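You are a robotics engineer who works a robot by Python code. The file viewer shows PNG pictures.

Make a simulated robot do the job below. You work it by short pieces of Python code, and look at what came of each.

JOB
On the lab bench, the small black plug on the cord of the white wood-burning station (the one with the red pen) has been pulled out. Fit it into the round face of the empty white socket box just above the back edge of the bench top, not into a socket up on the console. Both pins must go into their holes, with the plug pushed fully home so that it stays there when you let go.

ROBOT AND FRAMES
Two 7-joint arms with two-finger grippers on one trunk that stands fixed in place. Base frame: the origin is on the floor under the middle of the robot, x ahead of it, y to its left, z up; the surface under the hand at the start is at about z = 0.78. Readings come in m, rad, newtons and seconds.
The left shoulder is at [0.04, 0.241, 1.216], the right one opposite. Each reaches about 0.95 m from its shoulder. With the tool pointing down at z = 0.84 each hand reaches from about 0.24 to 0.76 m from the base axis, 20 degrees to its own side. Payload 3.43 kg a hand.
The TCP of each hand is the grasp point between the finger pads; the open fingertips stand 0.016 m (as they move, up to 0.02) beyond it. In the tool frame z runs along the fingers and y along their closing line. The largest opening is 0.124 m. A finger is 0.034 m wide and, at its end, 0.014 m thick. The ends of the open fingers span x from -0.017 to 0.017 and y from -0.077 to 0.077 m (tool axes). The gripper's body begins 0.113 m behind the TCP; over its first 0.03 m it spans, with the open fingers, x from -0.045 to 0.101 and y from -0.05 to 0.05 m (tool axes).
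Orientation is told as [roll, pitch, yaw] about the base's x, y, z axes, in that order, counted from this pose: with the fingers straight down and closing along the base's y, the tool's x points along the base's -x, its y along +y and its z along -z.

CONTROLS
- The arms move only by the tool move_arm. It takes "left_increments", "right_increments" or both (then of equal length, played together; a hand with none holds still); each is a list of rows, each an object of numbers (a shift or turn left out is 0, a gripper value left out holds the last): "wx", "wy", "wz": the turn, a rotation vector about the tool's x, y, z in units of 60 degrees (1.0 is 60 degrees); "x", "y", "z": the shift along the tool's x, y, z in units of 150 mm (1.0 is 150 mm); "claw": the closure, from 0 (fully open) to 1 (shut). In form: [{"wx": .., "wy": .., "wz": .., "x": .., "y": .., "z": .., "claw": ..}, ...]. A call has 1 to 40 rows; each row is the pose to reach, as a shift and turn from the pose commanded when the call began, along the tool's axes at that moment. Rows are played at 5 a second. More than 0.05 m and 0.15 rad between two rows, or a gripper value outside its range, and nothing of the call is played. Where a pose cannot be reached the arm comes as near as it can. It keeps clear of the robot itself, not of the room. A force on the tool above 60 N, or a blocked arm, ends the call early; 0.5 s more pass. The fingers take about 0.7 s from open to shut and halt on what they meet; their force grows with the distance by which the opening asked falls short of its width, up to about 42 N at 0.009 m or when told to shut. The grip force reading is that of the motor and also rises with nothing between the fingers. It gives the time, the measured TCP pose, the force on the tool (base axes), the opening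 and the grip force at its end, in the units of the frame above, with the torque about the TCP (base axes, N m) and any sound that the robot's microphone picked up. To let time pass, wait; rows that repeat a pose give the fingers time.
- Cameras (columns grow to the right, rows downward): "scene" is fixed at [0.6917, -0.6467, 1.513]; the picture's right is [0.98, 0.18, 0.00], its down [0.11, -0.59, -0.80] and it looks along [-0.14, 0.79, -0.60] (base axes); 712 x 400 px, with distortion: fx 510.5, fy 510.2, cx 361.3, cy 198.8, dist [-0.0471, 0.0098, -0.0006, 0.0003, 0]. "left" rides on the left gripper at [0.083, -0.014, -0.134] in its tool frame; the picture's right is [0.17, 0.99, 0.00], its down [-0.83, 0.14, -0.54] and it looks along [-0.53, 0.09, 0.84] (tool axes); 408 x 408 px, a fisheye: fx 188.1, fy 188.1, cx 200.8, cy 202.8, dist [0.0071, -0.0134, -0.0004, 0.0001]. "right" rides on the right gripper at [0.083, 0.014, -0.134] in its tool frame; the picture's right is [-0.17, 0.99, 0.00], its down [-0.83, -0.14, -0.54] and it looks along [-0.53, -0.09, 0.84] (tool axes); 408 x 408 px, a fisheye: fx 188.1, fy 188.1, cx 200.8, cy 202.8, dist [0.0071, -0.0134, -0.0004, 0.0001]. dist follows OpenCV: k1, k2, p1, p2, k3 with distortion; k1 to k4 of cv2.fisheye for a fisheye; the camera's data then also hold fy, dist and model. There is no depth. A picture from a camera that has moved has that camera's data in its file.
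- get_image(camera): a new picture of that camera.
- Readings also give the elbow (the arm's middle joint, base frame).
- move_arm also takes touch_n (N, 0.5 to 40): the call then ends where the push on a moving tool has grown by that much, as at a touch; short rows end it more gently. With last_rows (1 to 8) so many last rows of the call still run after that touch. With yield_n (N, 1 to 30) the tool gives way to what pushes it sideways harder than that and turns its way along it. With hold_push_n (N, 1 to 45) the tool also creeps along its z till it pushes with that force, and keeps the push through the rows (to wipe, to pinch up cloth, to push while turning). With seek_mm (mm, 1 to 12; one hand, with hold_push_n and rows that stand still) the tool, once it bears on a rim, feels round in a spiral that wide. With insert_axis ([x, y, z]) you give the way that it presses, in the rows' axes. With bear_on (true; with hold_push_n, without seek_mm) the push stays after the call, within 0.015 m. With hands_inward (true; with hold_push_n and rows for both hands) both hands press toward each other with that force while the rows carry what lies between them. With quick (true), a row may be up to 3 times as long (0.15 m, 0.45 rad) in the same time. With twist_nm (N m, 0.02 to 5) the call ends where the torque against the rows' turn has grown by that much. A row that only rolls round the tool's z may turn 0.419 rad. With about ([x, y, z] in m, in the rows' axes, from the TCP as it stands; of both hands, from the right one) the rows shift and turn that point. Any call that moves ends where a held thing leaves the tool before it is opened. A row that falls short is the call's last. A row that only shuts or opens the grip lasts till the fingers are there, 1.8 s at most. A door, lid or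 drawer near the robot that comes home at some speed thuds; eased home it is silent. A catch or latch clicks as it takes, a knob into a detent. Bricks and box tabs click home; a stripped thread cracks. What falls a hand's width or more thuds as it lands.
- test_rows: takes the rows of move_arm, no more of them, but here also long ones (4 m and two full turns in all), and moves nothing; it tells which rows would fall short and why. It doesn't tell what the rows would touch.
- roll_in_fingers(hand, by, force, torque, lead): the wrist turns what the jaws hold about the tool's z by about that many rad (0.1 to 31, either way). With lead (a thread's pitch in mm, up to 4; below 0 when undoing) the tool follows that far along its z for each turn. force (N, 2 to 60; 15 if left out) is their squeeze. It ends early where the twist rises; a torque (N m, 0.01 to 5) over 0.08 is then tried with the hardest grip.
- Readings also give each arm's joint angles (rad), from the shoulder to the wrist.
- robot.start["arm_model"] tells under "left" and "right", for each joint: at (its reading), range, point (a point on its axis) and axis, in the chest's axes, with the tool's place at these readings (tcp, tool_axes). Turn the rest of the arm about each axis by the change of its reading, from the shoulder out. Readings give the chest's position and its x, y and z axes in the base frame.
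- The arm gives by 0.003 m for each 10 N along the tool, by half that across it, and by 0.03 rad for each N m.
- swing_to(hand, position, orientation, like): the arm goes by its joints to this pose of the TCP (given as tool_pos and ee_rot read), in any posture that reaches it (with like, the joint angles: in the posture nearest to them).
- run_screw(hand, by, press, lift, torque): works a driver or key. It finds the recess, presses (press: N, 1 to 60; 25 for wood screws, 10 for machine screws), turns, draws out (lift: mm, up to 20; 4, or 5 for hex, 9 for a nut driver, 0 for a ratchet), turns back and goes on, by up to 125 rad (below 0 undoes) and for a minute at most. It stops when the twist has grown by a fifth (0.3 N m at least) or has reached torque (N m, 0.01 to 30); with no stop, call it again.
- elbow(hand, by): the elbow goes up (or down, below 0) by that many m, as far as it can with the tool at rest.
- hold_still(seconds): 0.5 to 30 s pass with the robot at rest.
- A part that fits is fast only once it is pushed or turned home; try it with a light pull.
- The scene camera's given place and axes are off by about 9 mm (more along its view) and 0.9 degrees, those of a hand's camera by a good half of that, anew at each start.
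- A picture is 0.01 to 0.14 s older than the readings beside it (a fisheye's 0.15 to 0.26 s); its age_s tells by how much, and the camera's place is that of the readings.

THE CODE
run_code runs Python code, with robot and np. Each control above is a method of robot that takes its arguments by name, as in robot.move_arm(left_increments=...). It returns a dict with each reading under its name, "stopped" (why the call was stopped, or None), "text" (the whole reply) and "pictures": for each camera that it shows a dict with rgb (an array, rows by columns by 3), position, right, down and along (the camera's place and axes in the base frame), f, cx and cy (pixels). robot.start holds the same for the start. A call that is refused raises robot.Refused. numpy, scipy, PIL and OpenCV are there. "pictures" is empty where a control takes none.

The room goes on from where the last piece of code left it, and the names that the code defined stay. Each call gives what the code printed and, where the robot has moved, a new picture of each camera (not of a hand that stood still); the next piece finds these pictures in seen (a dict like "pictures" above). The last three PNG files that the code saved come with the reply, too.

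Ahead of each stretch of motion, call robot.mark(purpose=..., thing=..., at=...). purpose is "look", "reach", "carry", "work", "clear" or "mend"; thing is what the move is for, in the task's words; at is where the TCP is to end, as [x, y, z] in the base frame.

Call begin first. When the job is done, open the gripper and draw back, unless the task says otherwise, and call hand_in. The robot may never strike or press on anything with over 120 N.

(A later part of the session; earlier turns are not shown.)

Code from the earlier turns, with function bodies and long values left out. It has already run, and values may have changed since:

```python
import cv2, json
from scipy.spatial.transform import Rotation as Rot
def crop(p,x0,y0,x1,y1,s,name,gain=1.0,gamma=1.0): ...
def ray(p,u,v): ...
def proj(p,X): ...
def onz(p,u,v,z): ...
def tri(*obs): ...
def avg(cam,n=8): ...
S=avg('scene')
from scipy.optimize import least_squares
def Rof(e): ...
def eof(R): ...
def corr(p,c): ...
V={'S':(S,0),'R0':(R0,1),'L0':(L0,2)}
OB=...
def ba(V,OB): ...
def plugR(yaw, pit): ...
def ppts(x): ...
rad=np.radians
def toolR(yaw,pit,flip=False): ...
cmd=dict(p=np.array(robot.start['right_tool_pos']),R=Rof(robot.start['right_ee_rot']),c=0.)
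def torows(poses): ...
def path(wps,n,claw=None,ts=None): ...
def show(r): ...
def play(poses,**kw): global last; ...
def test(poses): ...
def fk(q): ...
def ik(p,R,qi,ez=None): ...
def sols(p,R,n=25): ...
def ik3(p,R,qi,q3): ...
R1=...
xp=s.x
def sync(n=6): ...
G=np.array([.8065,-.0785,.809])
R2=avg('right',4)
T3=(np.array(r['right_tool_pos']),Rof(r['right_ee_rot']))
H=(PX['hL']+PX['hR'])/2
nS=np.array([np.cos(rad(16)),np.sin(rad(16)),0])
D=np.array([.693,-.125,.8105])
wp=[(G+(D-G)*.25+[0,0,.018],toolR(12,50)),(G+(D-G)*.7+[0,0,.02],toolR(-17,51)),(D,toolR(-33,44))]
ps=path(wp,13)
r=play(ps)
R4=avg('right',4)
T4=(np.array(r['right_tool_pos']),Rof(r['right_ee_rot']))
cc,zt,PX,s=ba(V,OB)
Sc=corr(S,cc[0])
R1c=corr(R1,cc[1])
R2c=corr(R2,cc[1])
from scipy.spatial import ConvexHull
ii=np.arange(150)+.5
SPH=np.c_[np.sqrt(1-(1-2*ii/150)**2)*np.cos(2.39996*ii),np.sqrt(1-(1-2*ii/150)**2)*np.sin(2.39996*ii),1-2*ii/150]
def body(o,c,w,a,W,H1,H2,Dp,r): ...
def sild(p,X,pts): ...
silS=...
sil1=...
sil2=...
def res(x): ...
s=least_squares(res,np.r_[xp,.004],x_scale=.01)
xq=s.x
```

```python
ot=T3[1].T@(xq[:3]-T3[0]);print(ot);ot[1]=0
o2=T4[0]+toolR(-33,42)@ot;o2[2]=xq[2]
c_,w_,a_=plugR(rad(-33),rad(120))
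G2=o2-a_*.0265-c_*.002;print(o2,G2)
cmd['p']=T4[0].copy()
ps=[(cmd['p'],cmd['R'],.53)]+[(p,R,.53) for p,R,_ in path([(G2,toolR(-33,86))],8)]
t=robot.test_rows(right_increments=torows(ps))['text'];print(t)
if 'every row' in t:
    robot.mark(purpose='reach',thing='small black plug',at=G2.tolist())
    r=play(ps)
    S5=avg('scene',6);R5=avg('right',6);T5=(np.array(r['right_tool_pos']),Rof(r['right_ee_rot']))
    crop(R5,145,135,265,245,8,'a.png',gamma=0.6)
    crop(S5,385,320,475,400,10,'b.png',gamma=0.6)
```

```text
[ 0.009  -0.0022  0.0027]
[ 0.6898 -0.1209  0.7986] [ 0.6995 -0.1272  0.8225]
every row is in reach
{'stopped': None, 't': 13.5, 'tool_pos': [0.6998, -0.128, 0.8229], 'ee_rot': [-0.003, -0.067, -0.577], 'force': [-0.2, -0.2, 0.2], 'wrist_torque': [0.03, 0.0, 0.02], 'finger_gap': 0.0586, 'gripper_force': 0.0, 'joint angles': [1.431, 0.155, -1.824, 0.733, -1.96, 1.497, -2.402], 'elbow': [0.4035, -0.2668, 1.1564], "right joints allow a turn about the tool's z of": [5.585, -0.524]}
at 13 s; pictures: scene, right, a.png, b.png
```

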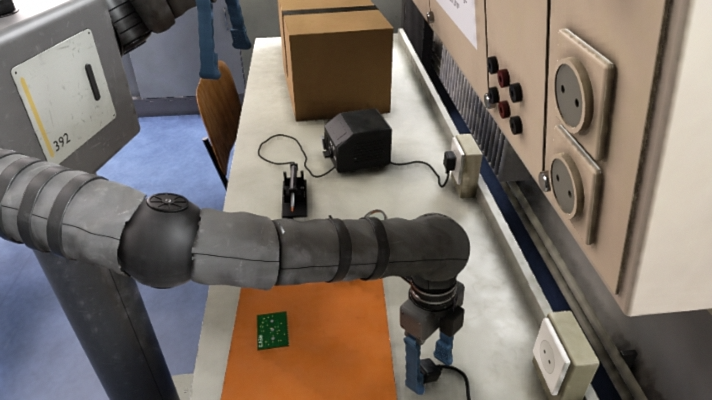

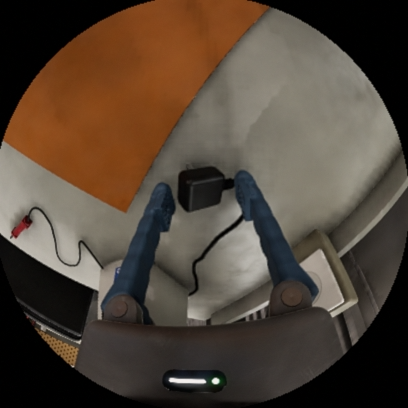

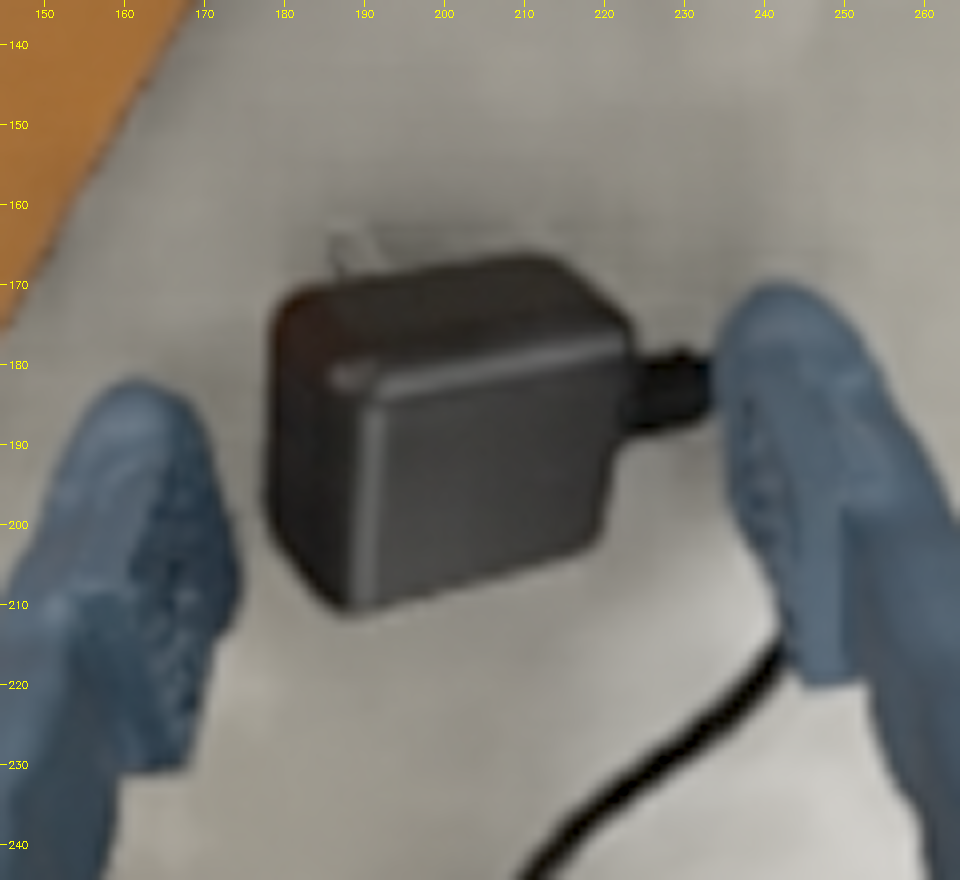

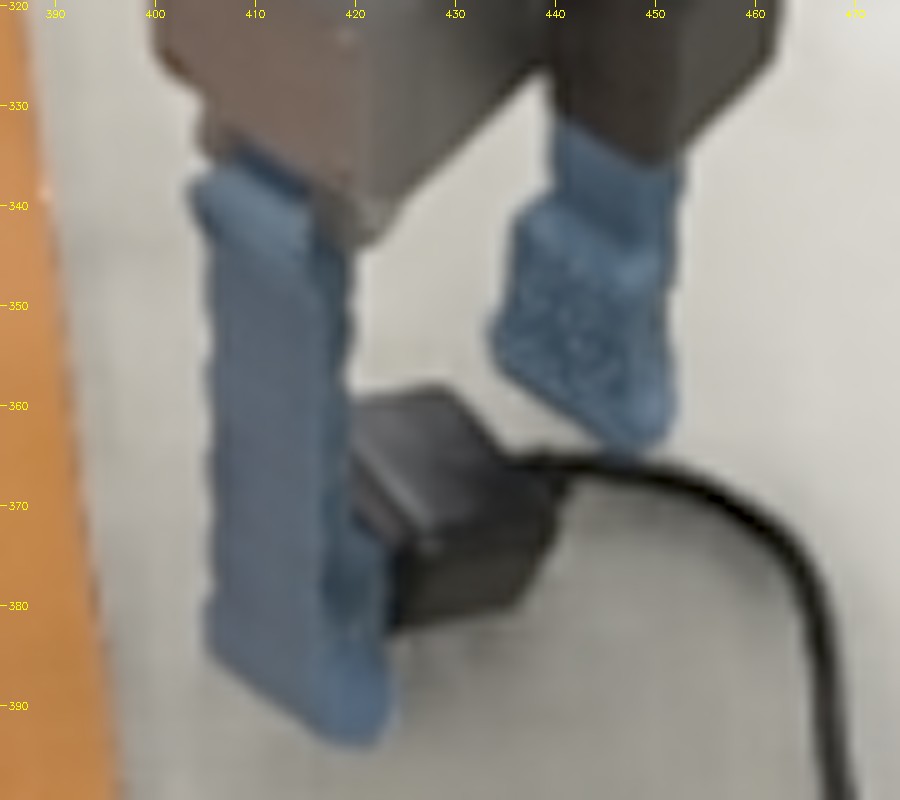

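```python
R5c=corr(R5,cc[1])
sil5=[(178,180),(177.6,190),(177.5,198),(180.5,204.3),(184.5,209),(188.5,211.5),(196,209.6),(205,207),(214,204.6),(219,202),(220.7,195),(223.7,177),(220,171.5),(215,167.7),(210,166),(203,167),(195,168.5),(184,170),(179.5,172.7)]
silS5=[(422,358.7),(427,357.8),(430.5,359.5),(433,363),(440.3,372),(438.5,376.5),(436,380.2),(430,381.6),(425,382.6)]
def res(x):
    o=x[:3];c,w,a=plugR(x[3],x[4]);W,H1,H2,Dp,L,r=x[5:11]
    X=body(o,c,w,a,W,H1,H2,Dp,r);Pn=np.array([o+a*L+w*.0095,o+a*L-w*.0095,o+w*.0095,o-w*.0095])
    o5=x[11:14];c5,w5,a5=plugR(x[14],x[15]);X5=body(o5,c5,w5,a5,W,H1,H2,Dp,r)
    return np.r_[sild(Sc,X,silS)/.3,sild(R1c,X,sil1)/.6,sild(R2c,X,sil2)/.6,(proj(Sc,Pn[:2])-[(483.7,364),(488.7,372.5)]).ravel()/.4,
      (proj(R1c,Pn[:2])-[(202.3,131.7),(185.1,135.8)]).ravel()/.6,(proj(R2c,Pn)-[(205.3,166.3),(183,168.3),(209.2,187.5),(187.2,190.3)]).ravel()/.5,(r-.004)/.001,
      sild(R5c,X5,sil5)/.4,sild(Sc,X5,silS5)/.4,(proj(R5c,o5+a5*L+w5*.0095)[0]-(186.5,163))/.7,(x[13]-x[2])/.001,(x[15]-x[4])/.03]
s=least_squares(res,np.r_[xq,.69,-.135,.7986,.8,2.08],x_scale=.01,loss='soft_l1');xr=s.x;print(xr,np.degrees(xr[[3,4,14,15]]),s.cost);print(s.fun.round(1))
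```

```text
[ 0.8037 -0.0811  0.7985  0.4793  2.064   0.0337  0.0191  0.0179  0.0217
  0.0193  0.0045  0.6928 -0.1298  0.8     0.7437  2.0718] [ 27.4621 118.256   42.6099 118.7037] 37.99431267223248
[ 0.2  0.1  0.5  0.9  1.8 -0.2  0.2  0.8  1.  -1.  -1.3 -0.  -1.2 -0.6
  0.6  0.8 -0.3 -0.7 -0.3  0.4  1.4  2.6 -0.1  0.  -0.5 -1.5 -5.  -5.7
  1.1  0.5  0.1  0.  -0.3  0.4 -1.2  0.8  0.1  1.  -0.2  0.2  0.9  1.9
  1.2  0.1  0.4  0.4 -0.1 -2.4 -1.1  0.7 -0.9  0.5 -1.3  1.3  0.5  0.
  0.5  0.4  0.1 -1.1 -0.   0.1 -0.1  0.1  0.3  0.5  0.5 -0.  -0.3 -0.7
 -0.3 -0.7  0.2 -1.2  0.3  0.8 -2.4 -3.5 -3.2 -1.4 -0.3  0.4  0.5  0.3
  2.5  1.5  0.3]
at 13 s; pictures: none, as the robot has not moved
```

```python
o5=xr[11:14].copy();o5[2]=.7995
c_,w_,a_=plugR(rad(42.6),rad(119.5))
G2=o5-a_*.0265-c_*.001;Rg2=toolR(42.6,85,True);print(G2)
H=(PX['hL']+PX['hR'])/2
cmd['p']=T5[0].copy()
Ri=toolR(16,34.5)
test(path([(G2,Rg2)],12))
wp=[(G2+[.003,0,.03],toolR(55,85,True)),([.75,-.125,.87],toolR(10,62)@Rot.from_rotvec([0,0,1.0]).as_matrix()),(H-nS*.06,Ri),(H-nS*.025,Ri)]
test(path([(G2,Rg2)]+wp,38))
for back in(.025,.06):
    for q3 in(-2.2,-1.9,-1.6,-1.2):
        q,e=ik3(H-nS*back,Ri,np.array([1.2,.15,q3,.7,-2.5,.6,-2.3]),q3);print('  ',q.round(2),round(e,4))
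```

```text
[ 0.7018 -0.1215  0.8231]
every row is in reach
every row is in reach
   [ 1.48  0.24 -2.2   0.9  -2.58  0.3  -1.75] 0.0
   [ 1.37  0.29 -1.9   0.9  -2.53  0.39 -2.13] 0.0
   [ 1.24  0.32 -1.6   0.9  -2.56  0.49 -2.42] 0.0
   [ 1.08  0.29 -1.2   0.9  -2.68  0.62 -2.75] 0.0
   [ 1.52  0.34 -2.2   1.13 -2.85  0.42 -1.56] 0.0
   [ 1.38  0.41 -1.9   1.13 -2.76  0.5  -1.96] 0.0
   [ 1.23  0.43 -1.6   1.13 -2.75  0.59 -2.27] 0.0
   [ 1.03  0.4  -1.2   1.13 -2.81  0.71 -2.64] 0.0
at 13 s; pictures: scene
```

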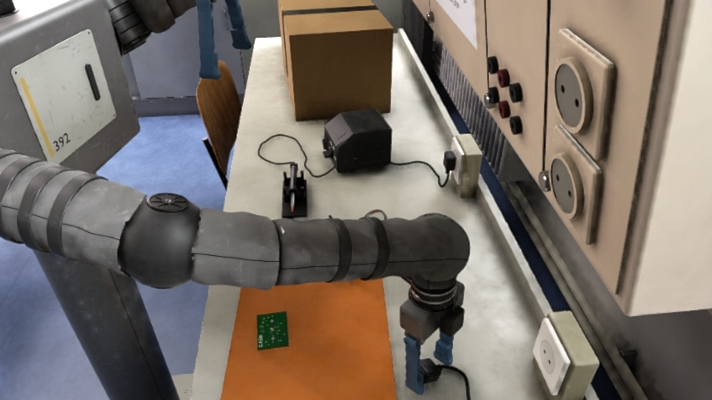

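```python
ps=path([(G2,Rg2)],17)
cl=[.3]*13+[.4,.5,.55,.55]
ps=[(p,R,c) for (p,R,_),c in zip(ps,cl)]
robot.mark(purpose='reach',thing='small black plug',at=G2.tolist())
r=play(ps)
S6=avg('scene',6);R6=avg('right',6);T6=(np.array(r['right_tool_pos']),Rof(r['right_ee_rot']))
crop(R6,145,135,265,245,8,'a.png',gamma=0.6)
crop(S6,385,320,475,400,10,'b.png',gamma=0.6)
```

```text
{'stopped': None, 't': 17.4, 'tool_pos': [0.701, -0.1209, 0.8223], 'ee_rot': [-0.002, 0.08, -2.399], 'force': [0.8, 0.2, 0.3], 'wrist_torque': [-0.02, -0.03, -0.04], 'finger_gap': 0.0554, 'gripper_force': 0.1, 'joint angles': [1.363, 0.202, -1.627, 0.761, -2.07, 1.518, -0.62], 'elbow': [0.3996, -0.2824, 1.1408], "right joints allow a turn about the tool's z of": [3.84, -2.443]}
at 17 s; pictures: scene, right, a.png, b.png
```

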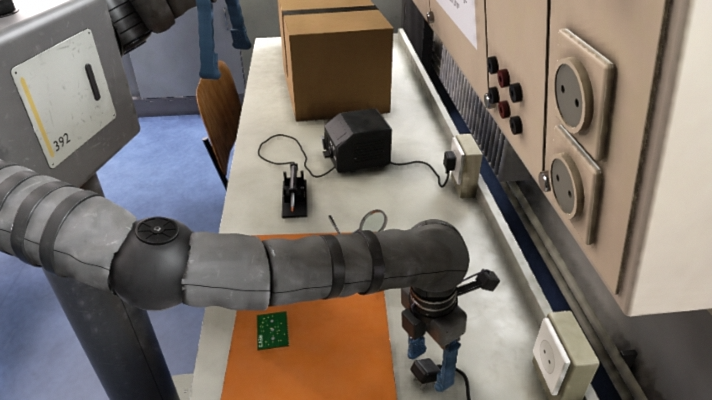

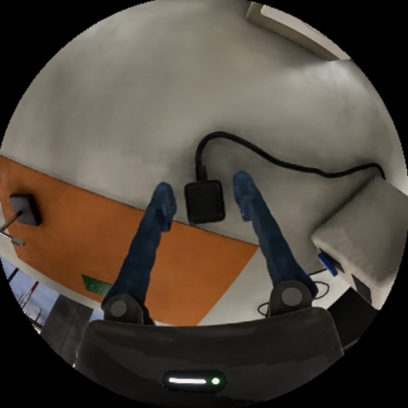

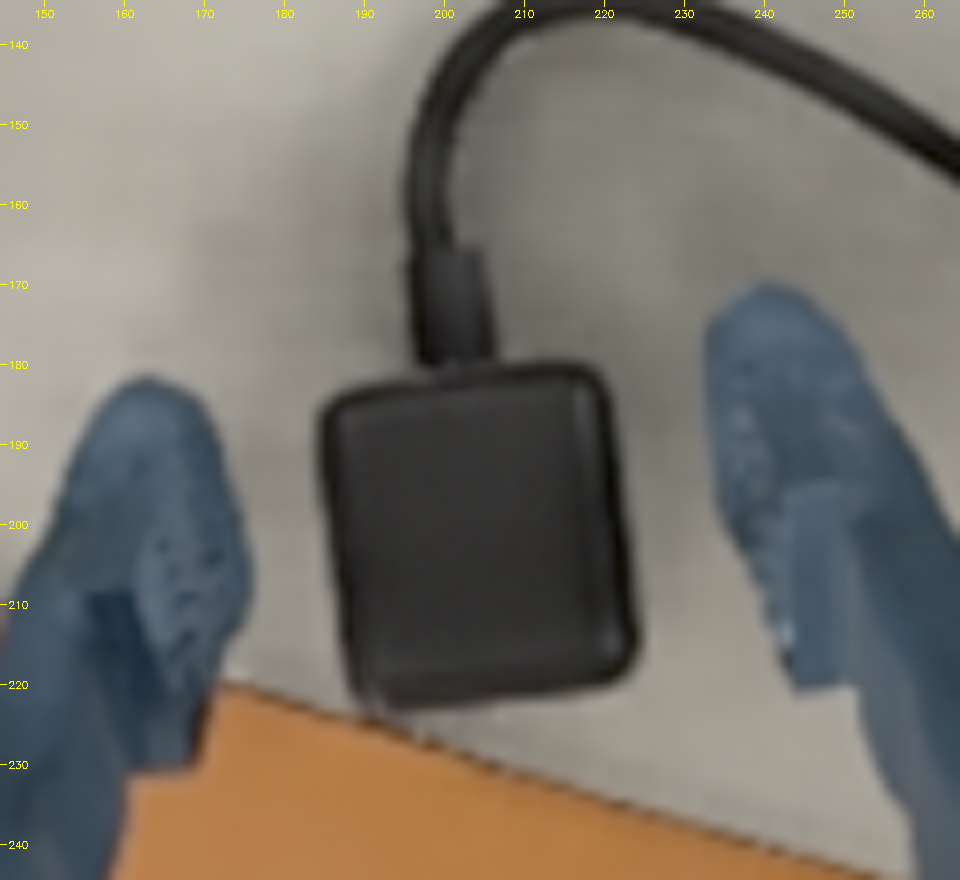

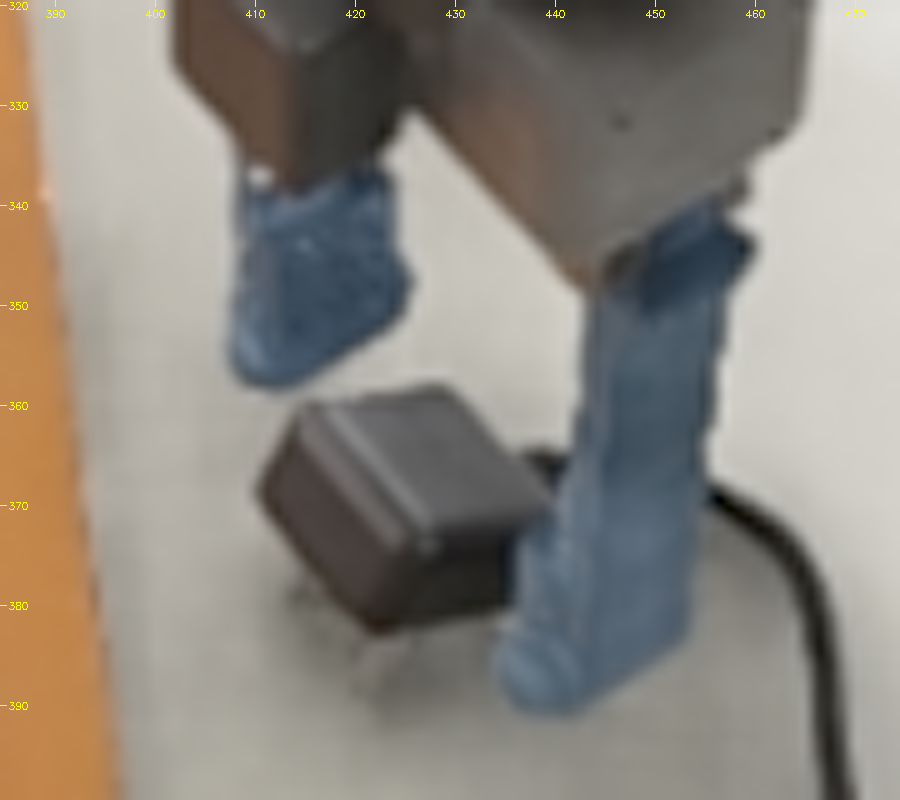

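```python
R6c=corr(R6,cc[1])
sil6=[(188,182.7),(194,181.5),(209,179.7),(215,179.5),(220.5,184),(221.8,194),(223.3,204),(224.6,214),(221,220),(212,221.5),(202,222.7),(193,223.2),(187.6,219),(186.2,208),(185,198),(184.2,188)]
silS6=[(416,359.4),(422,358.7),(427,357.8),(430.5,359.5),(433,363),(430,381.6),(424,382.7),(419,380.7),(415,376),(411.5,371.5),(410,368),(412.3,363.5)]
def res(x):
    o=x[:3];c,w,a=plugR(x[3],x[4]);W,H1,H2,Dp,L,r=x[5:11]
    X=body(o,c,w,a,W,H1,H2,Dp,r);Pn=np.array([o+a*L+w*.0095,o+a*L-w*.0095,o+w*.0095,o-w*.0095])
    o5=x[11:14];c5,w5,a5=plugR(x[14],x[15]);X5=body(o5,c5,w5,a5,W,H1,H2,Dp,r)
    S_=corr(S,cc[0]+np.r_[x[16:18],0,0,0,0]);h=cc[1]+np.r_[x[18:21],0,0,0]
    A1,A2,A5,A6=[corr(p,h) for p in(R1,R2,R5,R6)]
    return np.r_[sild(S_,X,silS)/.3,sild(A1,X,sil1)/.6,sild(A2,X,sil2)/.6,(proj(S_,Pn[:2])-[(483.7,364),(488.7,372.5)]).ravel()/.4,
      (proj(A1,Pn[:2])-[(202.3,131.7),(185.1,135.8)]).ravel()/.6,(proj(A2,Pn)-[(205.3,166.3),(183,168.3),(209.2,187.5),(187.2,190.3)]).ravel()/.5,(r-.004)/.001,
      sild(A5,X5,sil5)/.4,sild(S_,X5,silS6)/.3,sild(A6,X5,sil6)/.4,(proj(A5,o5+a5*L+w5*.0095)[0]-(186.5,163))/.7,
      (proj(S_,[o5+a5*L+w5*.0095,o5+a5*L-w5*.0095])-[(413.8,379.8),(420.5,388.3)]).ravel()/.5,(x[13]-x[2])/.001,(x[15]-x[4])/.03,x[16:21]/.002]
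s=least_squares(res,np.r_[xr[:16],np.zeros(5)],x_scale=.01,loss='soft_l1');xs=s.x;print(xs,np.degrees(xs[[3,4,14,15]]),s.cost)
c5,w5,a5=plugR(xs[14],xs[15]);print('TCP in plug c,w,a',(T6[0]-xs[11:14])@np.array([c5,w5,a5]).T)
# fingertip as a capsule
fS6L=[(407.3,353),(408.5,357),(412,358.4),(417,356.3),(422,353.3),(425.5,349.5)]
fS6R=[(433.7,386),(435.3,389.5),(439.5,391),(444,389.7),(449,386.7),(453,383.5)]
fS5L=[(433.3,353),(434.5,356.8),(439,360.2),(443,363),(448,365),(451.7,361.5)]
fS5R=[(405,384),(409,388),(414,391.7),(419.5,394.2),(423.5,391.5)]
hA=[(157,184.5),(162.5,181.5),(168.5,183.8),(171.5,189),(174.5,199),(176,207)]
hB=[(247,172.5),(241,170.2),(235.5,172),(232.6,178),(233.2,187),(234.3,196)]
def res(x):
    zt_,hx,r=x[:3];S_=corr(S,cc[0]+np.r_[xs[16:18],0,0,0,0]);A6=corr(R6,cc[1]+np.r_[xs[18:21],0,0,0])
    def cap(T,g,sy): return T[0]+(np.array([[sx*(hx-r),sy*(g/2+r+x[3]),zt_-r] for sx in(1,-1)])[:,None]+r*SPH[None]).reshape(-1,3)@T[1].T
    return np.r_[sild(S_,cap(T6,.0554,-1),fS6L),sild(S_,cap(T6,.0554,1),fS6R),sild(S_,cap(T5,.0586,1),fS5L),sild(S_,cap(T5,.0586,-1),fS5R),sild(A6,cap(T6,.0554,-1),hA),sild(A6,cap(T6,.0554,1),hB)]
s=least_squares(res,[.019,.017,.006,0],x_scale=.01);xf=s.x;print(xf,s.fun.round(1))
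rel=xs[15]-rad(85.4);print(np.degrees(rel),'lead',(xf[0]-xf[2])*np.cos(rel)+(xf[1]-xf[2])*np.sin(rel)+xf[2])
```

```text
[ 0.8059 -0.0792  0.7936  0.4765  2.0589  0.0342  0.0194  0.0186  0.022
  0.0194  0.0048  0.6925 -0.1286  0.7943  0.7326  2.068   0.0016  0.002
  0.0007 -0.0039  0.0013] [ 27.3027 117.9685  41.9772 118.4864] 36.28531024738362
TCP in plug c,w,a [-0.0032  0.0001 -0.0301]
[0.0233 0.0184 0.0075 0.0004] [-0.8 -1.6 -0.9 -0.1 -0.1  0.1 -0.6 -1.2 -0.6  0.7  1.   0.8 -1.3 -0.9
 -0.6 -0.4 -0.5 -0.1 -1.2 -0.6 -0.5 -0.7  0.   0.5  1.   0.7  0.6  0.8
  0.   0.8  0.6  0.6  0.1  0.2 -0.1]
33.08638390054696 lead 0.026669888532860748
at 17 s; pictures: none, as the robot has not moved
```

```python
r=play([(cmd['p'],cmd['R'],1.0)])
S7=avg('scene',6);R7=avg('right',6);T7=(np.array(r['right_tool_pos']),Rof(r['right_ee_rot']))
crop(R7,145,135,265,245,8,'a.png',gamma=0.6)
crop(S7,385,320,475,400,10,'b.png',gamma=0.6)
```

```text
{'stopped': None, 't': 18.7, 'tool_pos': [0.7011, -0.1211, 0.8223], 'ee_rot': [-0.002, 0.08, -2.399], 'force': [-0.3, 0.9, -0.7], 'mean force': [0.05, 0.03, -0.1], 'wrist_torque': [-0.01, -0.01, 0.0], 'finger_gap': 0.0361, 'gripper_force': 42.3, 'joint angles': [1.363, 0.202, -1.627, 0.761, -2.07, 1.518, -0.618], 'elbow': [0.3963, -0.2821, 1.1373], "right joints allow a turn about the tool's z of": [3.84, -2.443]}
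at 19 s; pictures: scene, right, a.png, b.png
```

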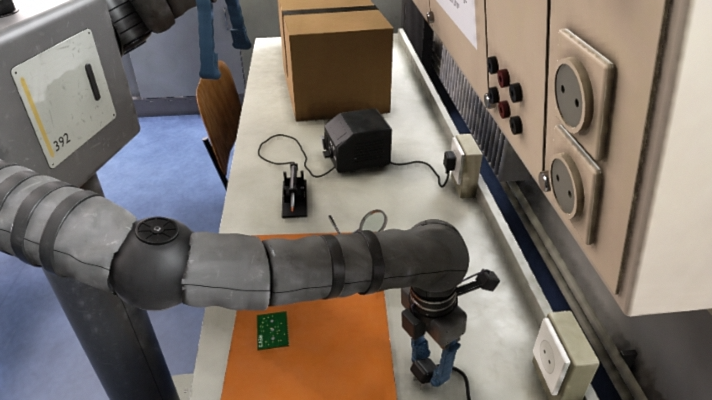

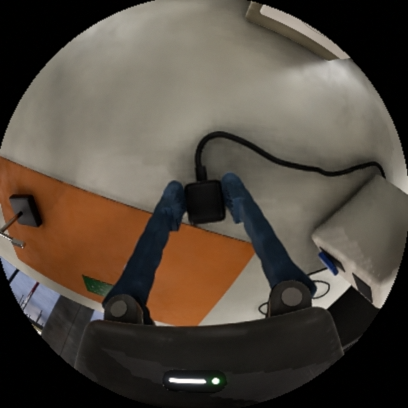

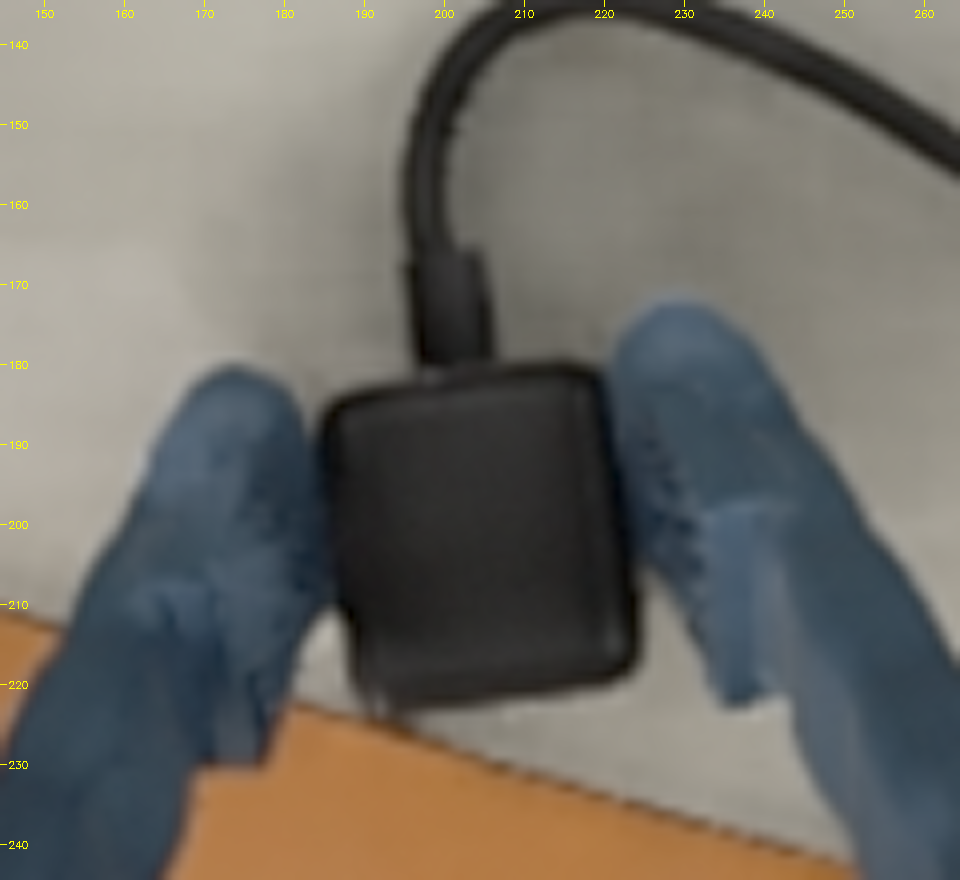

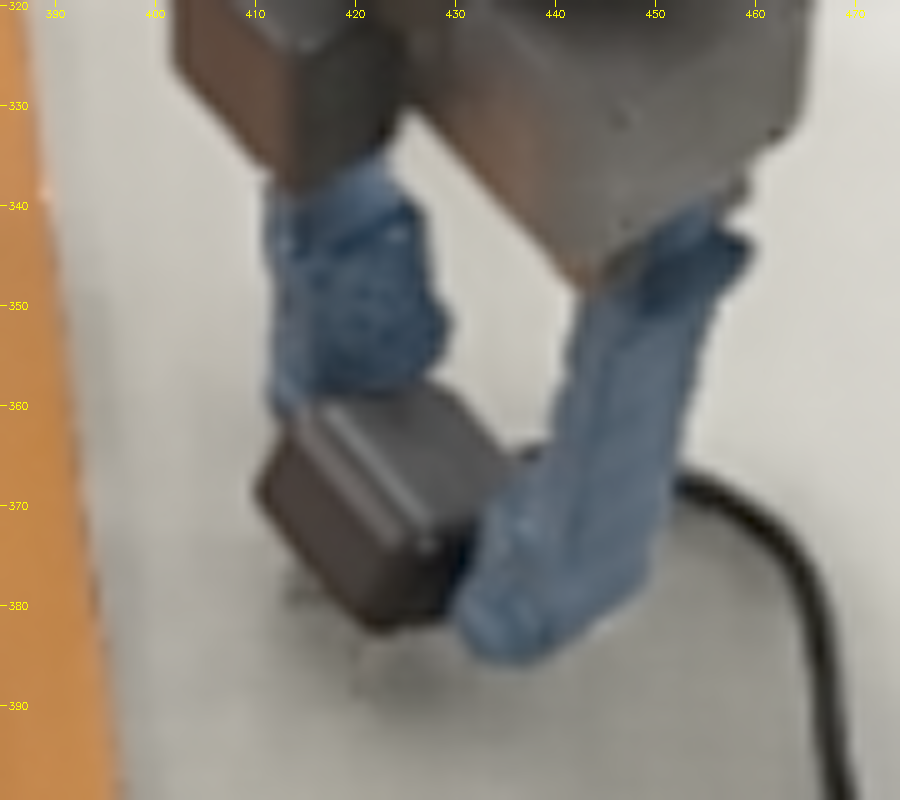

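```python
cmd['p']=T7[0].copy();cmd['R']=T7[1].copy()
Ri=toolR(16,33.5);Pi=H-nS*.060+[0,0,.001]
wp=[(G2+[.003,0,.025],toolR(55,85,True)),([.745,-.125,.865],toolR(12,63)@Rot.from_rotvec([0,0,1.1]).as_matrix()),(Pi,Ri)]
ps=path(wp,28)
print(max(Rot.from_matrix(a[1].T@b[1]).magnitude() for a,b in zip(ps,ps[1:])))
t=robot.test_rows(right_increments=torows(ps+[(Pi+nS*.035,Ri,None)]))['text'];print(t)
if 'every row' in t:
    robot.mark(purpose='carry',thing='small black plug',at=Pi.tolist())
    r=play(ps)
    S8=avg('scene',10);R8=avg('right',10);T8=(np.array(r['right_tool_pos']),Rof(r['right_ee_rot']))
    crop(R8,135,130,275,270,7,'a.png',gamma=0.6)
    crop(S8,480,310,580,400,10,'b.png',gamma=0.7)
```

```text
0.1496164279608255
every row is in reach
{'stopped': None, 't': 24.9, 'tool_pos': [0.8163, -0.1213, 0.8613], 'ee_rot': [0.009, -0.991, 0.271], 'force': [-0.2, 0.0, -0.8], 'wrist_torque': [0.01, 0.09, -0.01], 'finger_gap': 0.0361, 'gripper_force': 41.9, 'joint angles': [1.401, 0.405, -1.951, 1.136, -2.836, 0.482, -1.833], 'elbow': [0.3799, -0.3589, 1.1473], "right joints allow a turn about the tool's z of": [5.76, -1.222]}
at 25 s; pictures: scene, right, a.png, b.png
```

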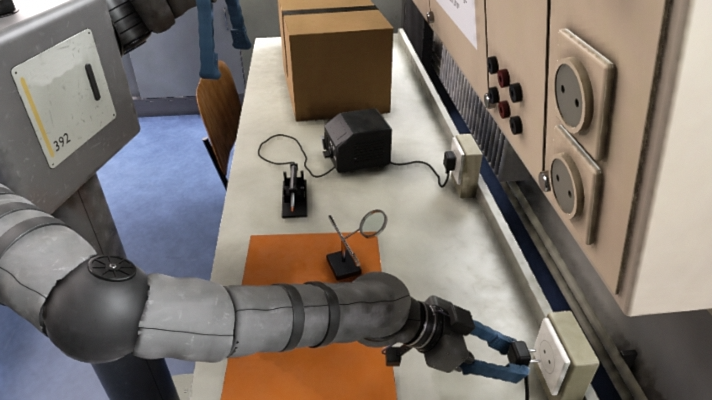

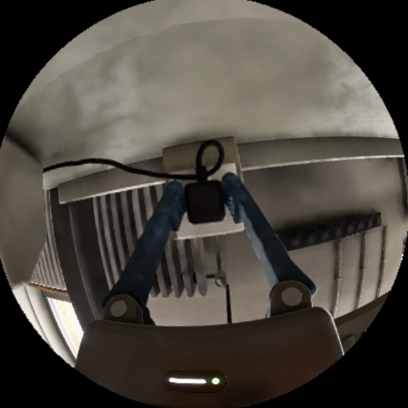

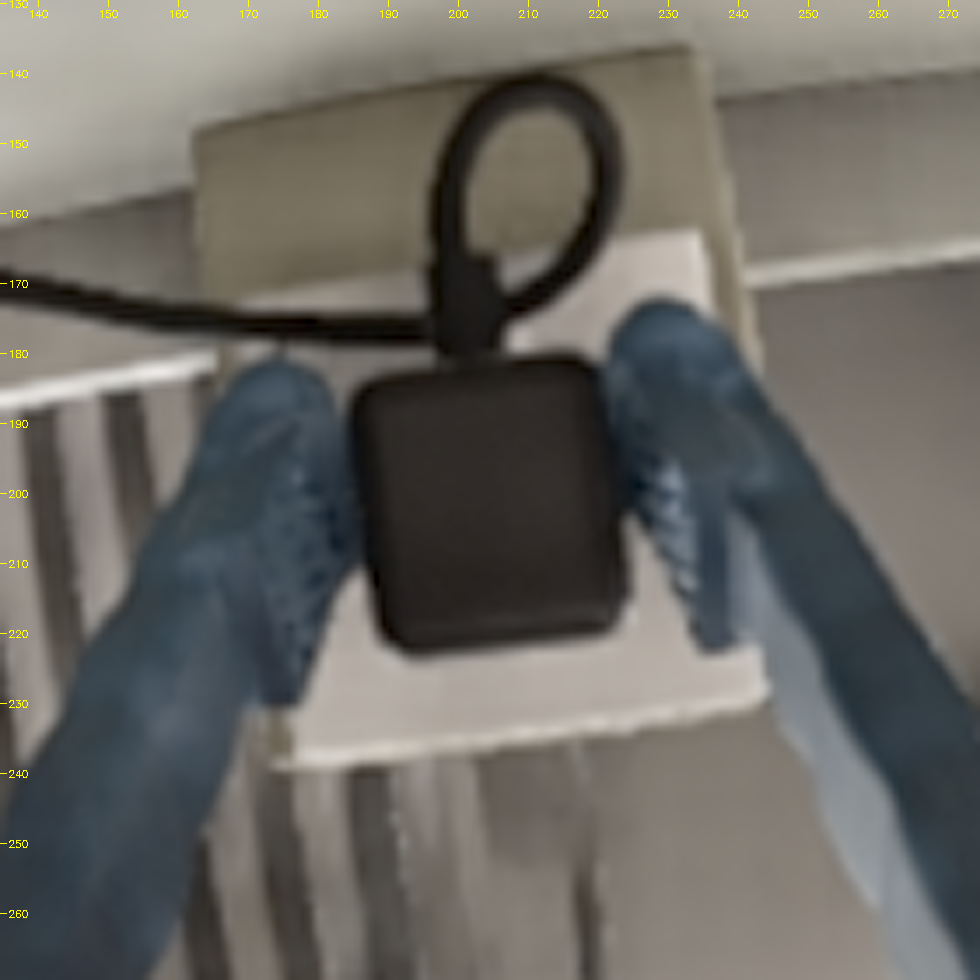

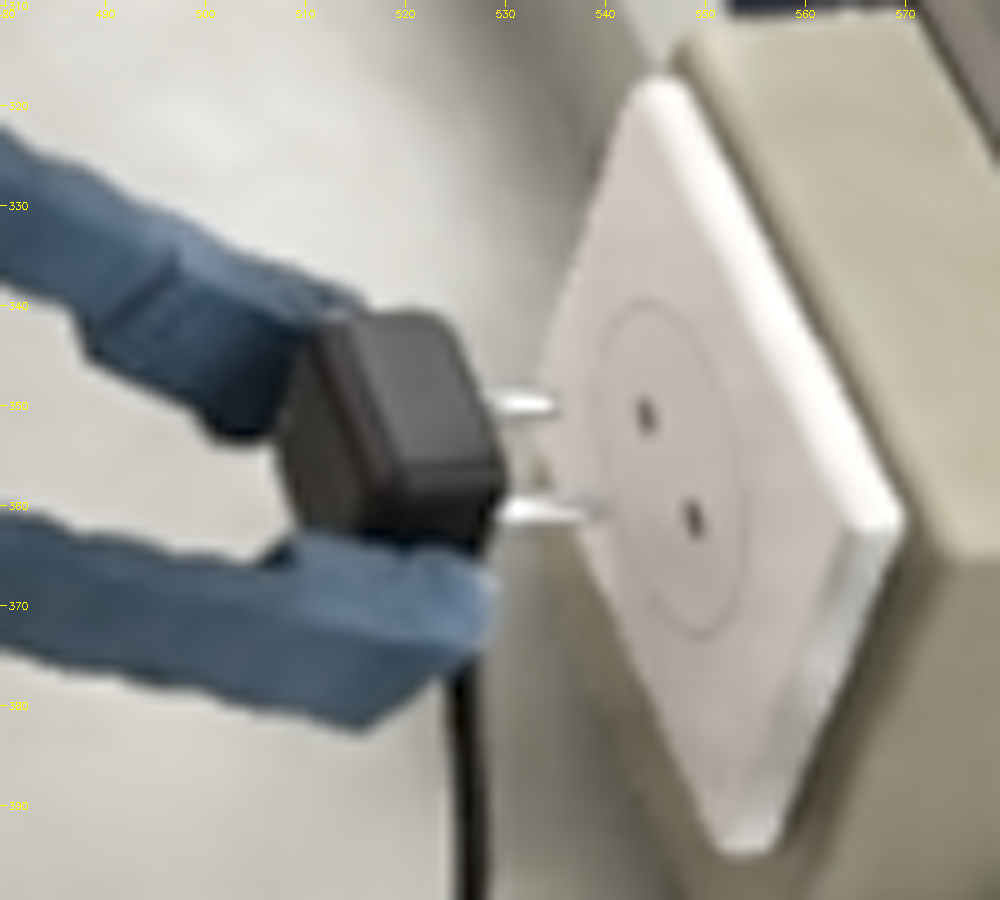

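```python
V['R8']=(R8,1)
OB['qBL']['R8']=(234.3,162.2);OB['qTL']['R8']=(244.3,228.6);OB['qBR']['R8']=(167.8,172.3)
OB['qTR']=dict(S=(566,361.5),R8=(176.8,238.5),R1=(152.5,255.7))
cc,zt,PX,s=ba(V,OB);print(cc,zt,s.cost);print({n:PX[n] for n in PX if n[0] in'hq'})
Sc=corr(S,cc[0]);R8c=corr(R8,cc[1]);H=(PX['hL']+PX['hR'])/2
print('corner resid',[proj(R8c,PX[n])[0]-OB[n]['R8'] for n in('qBL','qTL','qBR','qTR')],'holes in R8',proj(R8c,H))
print('holes in S',proj(Sc,[PX['hL'],PX['hR']]))
silS8=[(515,340.5),(520,340.2),(524,341.8),(526.3,346.5),(528.5,352),(530.2,357),(529,361.5),(507,354),(508.3,359.5),(509.5,346.5)]
sil8=[(188,183.2),(194,182),(209,180.3),(215,180),(220.5,184),(224.6,214),(221,220.3),(212,221.8),(202,223),(193,223.5),(187.9,219),(186.5,211),(184.5,188)]
def PR(y,p,ro):
    c,w,a=plugR(y,p);c=-c;w=-w   # cord down
    Rr=Rot.from_rotvec(a*ro).as_matrix();return Rr@c,Rr@w,a
W,H1,H2,Dp,L,rr=xs[5:11]
def res(x):
    o=x[:3];c,w,a=PR(*x[3:6]);X=body(o,c,w,a,W,H1,H2,Dp,rr)
    tip=proj(Sc,[o+a*L-w*.0095,o+a*L+w*.0095]);mid=proj(Sc,[o+a*L*.35-w*.0095,o+a*L*.3+w*.0095])
    return np.r_[sild(Sc,X,silS8)/.3,sild(R8c,X,sil8)/.3,((tip-[(536,350),(540.7,360.5)])/[1,.3]).ravel(),(mid[:,1]-[349.9,360.5])/.3,(x[3]-.277)/.02]
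s=least_squares(res,[.843,-.114,.86,.28,0,0],x_scale=.01,loss='soft_l1');x8=s.x;print(x8[:3],np.degrees(x8[3:]),s.cost,s.fun.round(1))
c8,w8,a8=PR(*x8[3:]);wS=np.cross([0,0,1],nS);BS=np.array([nS,wS,[0,0,1]])
print('tip - hole (n,left,up)',BS@(x8[:3]+a8*L-H),'o - TCP',BS@(x8[:3]-T8[0]))
print('level pin way in S',proj(Sc,[PX['hL']-nS*.015,PX['hL']-nS*.03,PX['hR']-nS*.015,PX['hR']-nS*.03]))
```

```text
[[-0.0124 -0.0047  0.0079  0.0077 -0.0008 -0.0041]
 [-0.0028 -0.0025 -0.0078 -0.0022 -0.0089 -0.004 ]
 [-0.0006 -0.0031 -0.0032  0.0041 -0.006  -0.0006]] 0.7780913411042016 103.66274588596308
{'hL': array([ 0.8699, -0.0998,  0.8568]), 'hR': array([ 0.8754, -0.1179,  0.8567]), 'qTL': array([ 0.864 , -0.0678,  0.898 ]), 'qBL': array([ 0.8628, -0.0684,  0.8159]), 'qBR': array([ 0.8859, -0.1483,  0.8159]), 'qTR': array([ 0.8878, -0.1459,  0.8994])}
corner resid [array([ 0.2281, -0.7751]), array([ 0.1033, -0.0722]), array([ 0.1161, -0.3877]), array([ 1.9777, -0.5517])] holes in R8 [[205.3601 199.5046]]
holes in S [[543.9415 351.2176]
 [548.7424 361.3271]]
[ 0.8395 -0.116   0.8597] [15.4741  1.0061  1.3584] 7.83771246656566 [ 1.   0.9 -0.5  0.3  0.2 -0.3  0.2  0.2  0.   0.2 -0.   1.4  0.8 -0.7
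 -1.6  0.2 -0.7  0.6  0.9 -0.5 -0.2  1.3 -0.8 -0.9 -0.7 -1.2 -1.2  1.5
  0.9 -0.3]
tip - hole (n,left,up) [-0.0144  0.002   0.0026] o - TCP [ 0.0238 -0.0013 -0.0016]
level pin way in S [[534.7144 352.0634]
 [525.4451 352.9082]
 [539.3542 362.2113]
 [529.922  363.0944]]
at 25 s; pictures: none, as the robot has not moved
```

```python
for n in('qTR','qBL','qTL','qBR','xTL','tL','tR','hL','hR'):OB.pop(n,None)
V.update(R5=(R5,1),R6=(R6,1))
def corner(p,u,v):
    g=(p['rgb'][...,0]-p['rgb'][...,2]).astype(np.float32)
    return tuple(cv2.cornerSubPix(g,np.array([[[u,v]]],np.float32),(5,5),(1,1),(3,40,.001))[0,0])
OB['mD']['R5']=corner(R5,127,212);OB['mD']['R6']=corner(R6,258,246);print(OB['mD'])
plate=dict(R8=[(175,171),(190,168.5),(212,164.5),(228,162.8),(235,168),(243.5,224),(240,229.9),(225,232.8),(205,236.2),(185,238.7),(176,233)],
 S=[(540,325.5),(536.5,336),(533.5,345),(537.3,364),(543,377),(549,390.5),(553.5,395),(559,387),(564,376),(568,367),(570,361.5),(566,352),(558,336.5),(550,321.5),(545.5,316.8)],
 R1=[(175,189.8),(188,188),(199,186.8),(204,198),(206,218),(208.3,240),(143,198),(152,253)],
 R2=[(128,227),(170,223),(190,222.3),(196,230),(199.3,255),(202.3,282),(125.5,234),(126.7,245)])
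holes=dict(S=[(544.1,351),(548.8,361.3)],R0=[(227.2,274.3),(222.7,275.5)],R1=[(181,220),(167.1,221.7)],R2=[(170.6,258.9),(154.5,260.2)])
names=list(OB);vk=['R0','R1','R2','R5','R6','R8']
par=dict(c=np.zeros(18),n=np.zeros(36),zt=[.779],X=np.array([PX[n] for n in names]).ravel(),H=[.874,-.105,.86,rad(16)],pl=[.082,.082,.01,.002],dim=xs[5:11],p0=xs[:5],p5=xs[11:16],p8=x8)
sl={};i=0
for k,v in par.items(): sl[k]=slice(i,i+len(v));i+=len(v)
def cams(x):
    c=x[sl['c']].reshape(3,6);n=x[sl['n']].reshape(-1,6)
    return {k:corr(p,c[i]+(n[vk.index(k)] if k in vk else 0)) for k,(p,i) in V.items()}
def res(x):
    g={k:x[s_] for k,s_ in sl.items()};C=cams(x);c=g['c'].reshape(3,6);r=[]
    for n,Xi in zip(names,g['X'].reshape(-1,3)):
        for k,uv in OB[n].items(): r+=list((proj(C[k],Xi)[0]-uv)/0.5)
        if n[0]=='m': r.append((Xi[2]-g['zt'][0]-0.001)/0.0005)
    r+=list(c[0]/np.array([.006,.006,.009,.009,.009,.009]))
    for i in(1,2): r+=list(c[i]/np.array([.003,.003,.004,.005,.005,.005]))
    r+=list((g['n'].reshape(-1,6)/[.0005,.0005,.0005,.002,.002,.002]).ravel())
    Hh=g['H'][:3];cS,wS_,aS=PR(g['H'][3],0,0);pw,ph,pd,pr=g['pl']
    XP=body(Hh+aS*pd,cS,wS_,aS,pw,ph/2,ph/2,pd,pr);r.append((pr-.002)/.001)
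    for k,u in plate.items(): r+=list(sild(C[k],XP,u)/.4)
    for k,u in holes.items(): r+=list((proj(C[k],[Hh-wS_*.0095,Hh+wS_*.0095])-u).ravel()/.2)
    Xn=dict(zip(names,g['X'].reshape(-1,3)));r.append((Xn['b2']-Xn['c2'])@aS/.002)
    W,H1,H2,Dp,L,rr=g['dim']
    o=g['p0'][:3];c_,w,a=plugR(*g['p0'][3:]);X=body(o,c_,w,a,W,H1,H2,Dp,rr);Pn=np.array([o+a*L+w*.0095,o+a*L-w*.0095,o+w*.0095,o-w*.0095])
    o5=g['p5'][:3];c5,w5,a5=plugR(*g['p5'][3:]);X5=body(o5,c5,w5,a5,W,H1,H2,Dp,rr)
    o8=g['p8'][:3];c8,w8,a8=PR(*g['p8'][3:]);X8=body(o8,c8,w8,a8,W,H1,H2,Dp,rr);S_=C['S']
    return np.r_[r,sild(S_,X,silS)/.3,sild(C['R1'],X,sil1[:10])/.6,sild(C['R2'],X,sil2)/.6,(proj(S_,Pn[:2])-[(483.7,364),(488.7,372.5)]).ravel()/.4,
      (proj(C['R1'],Pn[:2])-[(202.3,131.7),(185.1,135.8)]).ravel()/.6,(proj(C['R2'],Pn)-[(205.3,166.3),(183,168.3),(209.2,187.5),(187.2,190.3)]).ravel()/.5,
      sild(C['R5'],X5,sil5)/.4,sild(S_,X5,silS6)/.3,sild(C['R6'],X5,sil6)/.4,(proj(C['R5'],o5+a5*L+w5*.0095)[0]-(186.5,163))/.7,
      (proj(S_,[o5+a5*L+w5*.0095,o5+a5*L-w5*.0095])-[(413.8,379.8),(420.5,388.3)]).ravel()/.5,(o5[2]-o[2])/.0005,(g['p5'][4]-g['p0'][4])/.02,(Pn[0,2]-g['zt'][0]-.0003)/.0005,
      sild(S_,X8,silS8)/.3,sild(C['R8'],X8,sil8)/.3,((proj(S_,[o8+a8*L-w8*.0095,o8+a8*L+w8*.0095])-[(536,350),(540.7,360.5)])/[1,.4]).ravel(),
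      (T8[1].T@(o8-T8[0])-T7[1].T@(o5-T7[0]))/.0006,(T8[1].T@a8-T7[1].T@a5)/.02,(T8[1].T@(o8-T8[0]))[1]/.0005,(T8[1].T@a8)[1]/.01]
s=least_squares(res,np.concatenate([np.array(v,float) for v in par.values()]),x_scale=.01,loss='soft_l1',max_nfev=25)
xa=s.x;g={k:xa[s_] for k,s_ in sl.items()}
for k in g:
    if k not in('X',):print(k,g[k])
print(s.cost)
H=g['H'][:3];nS=PR(g['H'][3],0,0)[2];wS=np.cross([0,0,1],nS);BS=np.array([nS,wS,[0,0,1]]);c8,w8,a8=PR(*g['p8'][3:]);L=g['dim'][4]
print(np.degrees(g['H'][3]),np.degrees(g['p8'][3:]))
print('tip - hole (n,left,up)',BS@(g['p8'][:3]+a8*L-H),'o - TCP',BS@(g['p8'][:3]-T8[0]))
```

```text
{'R0': (184.7, 228.3), 'L0': (94.3, 207.3), 'R5': (np.float32(125.22298), np.float32(212.40553)), 'R6': (np.float32(258.75708), np.float32(246.05768))}
c [-0.0102 -0.0053  0.0096  0.0085  0.0019 -0.007  -0.0011 -0.0012 -0.004
 -0.0027 -0.0051 -0.0026 -0.0002 -0.0007 -0.0011  0.001  -0.0026 -0.001 ]
n [ 0.      0.0001 -0.0001 -0.0031  0.0006 -0.0007  0.0001  0.0006 -0.0002
 -0.0019 -0.0013  0.0004 -0.0007  0.0002  0.0001  0.     -0.0009 -0.0004
 -0.0002 -0.0003  0.0002  0.0007 -0.0007  0.0003  0.0012 -0.      0.
  0.0005  0.0015 -0.0006 -0.     -0.0009 -0.0001  0.0024  0.0002  0.0006]
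zt [0.778]
H [ 0.8773 -0.1057  0.8583  0.2828]
pl [0.0844 0.0841 0.0098 0.0021]
dim [0.0347 0.0201 0.0185 0.0224 0.0196 0.0053]
p0 [ 0.8062 -0.0807  0.7953  0.4941  2.0689]
p5 [ 0.6922 -0.1296  0.7954  0.7335  2.0709]
p8 [ 0.8444 -0.1127  0.8598  0.2716  0.0087  0.0225]
70.27090305480064
16.201779373240793 [15.5617  0.5008  1.2871]
tip - hole (n,left,up) [-0.014   0.0022  0.0013] o - TCP [ 0.0293  0.0004 -0.0015]
at 25 s; pictures: none, as the robot has not moved
```

```python
cmd['p']=T8[0].copy();cmd['R']=T8[1].copy()
tip=g['p8'][:3]+a8*L
dR=Rot.from_rotvec(nS*rad(-.9)+wS*rad(-.4)+np.array([0,0,rad(.4)])).as_matrix()
Pn_=H-nS*.003-wS*.0002+dR@(T8[0]-tip);Rn=dR@T8[1]
Pend=Pn_+nS*.0226
robot.mark(purpose='work',thing='small black plug into the socket box',at=Pend.tolist())
r=play(path([(Pn_,Rn)],3));print(Pn_)
S9=avg('scene',10);R9=avg('right',10);T9=(np.array(r['right_tool_pos']),Rof(r['right_ee_rot']))
crop(R9,135,130,275,270,7,'a.png',gamma=0.6)
crop(S9,505,330,565,385,16,'b.png',gamma=1.0)
```

```text
{'stopped': None, 't': 26.1, 'tool_pos': [0.8281, -0.1209, 0.8594], 'ee_rot': [-0.026, -0.994, 0.311], 'force': [-0.7, -1.2, -1.5], 'wrist_torque': [-0.03, 0.0, -0.02], 'finger_gap': 0.0361, 'gripper_force': 41.8, 'joint angles': [1.4, 0.37, -1.967, 1.065, -2.801, 0.443, -1.85], 'elbow': [0.3843, -0.3452, 1.1448], "right joints allow a turn about the tool's z of": [5.934, -1.396]}
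[ 0.8276 -0.1208  0.8596]
at 26 s; pictures: scene, right, a.png, b.png
```

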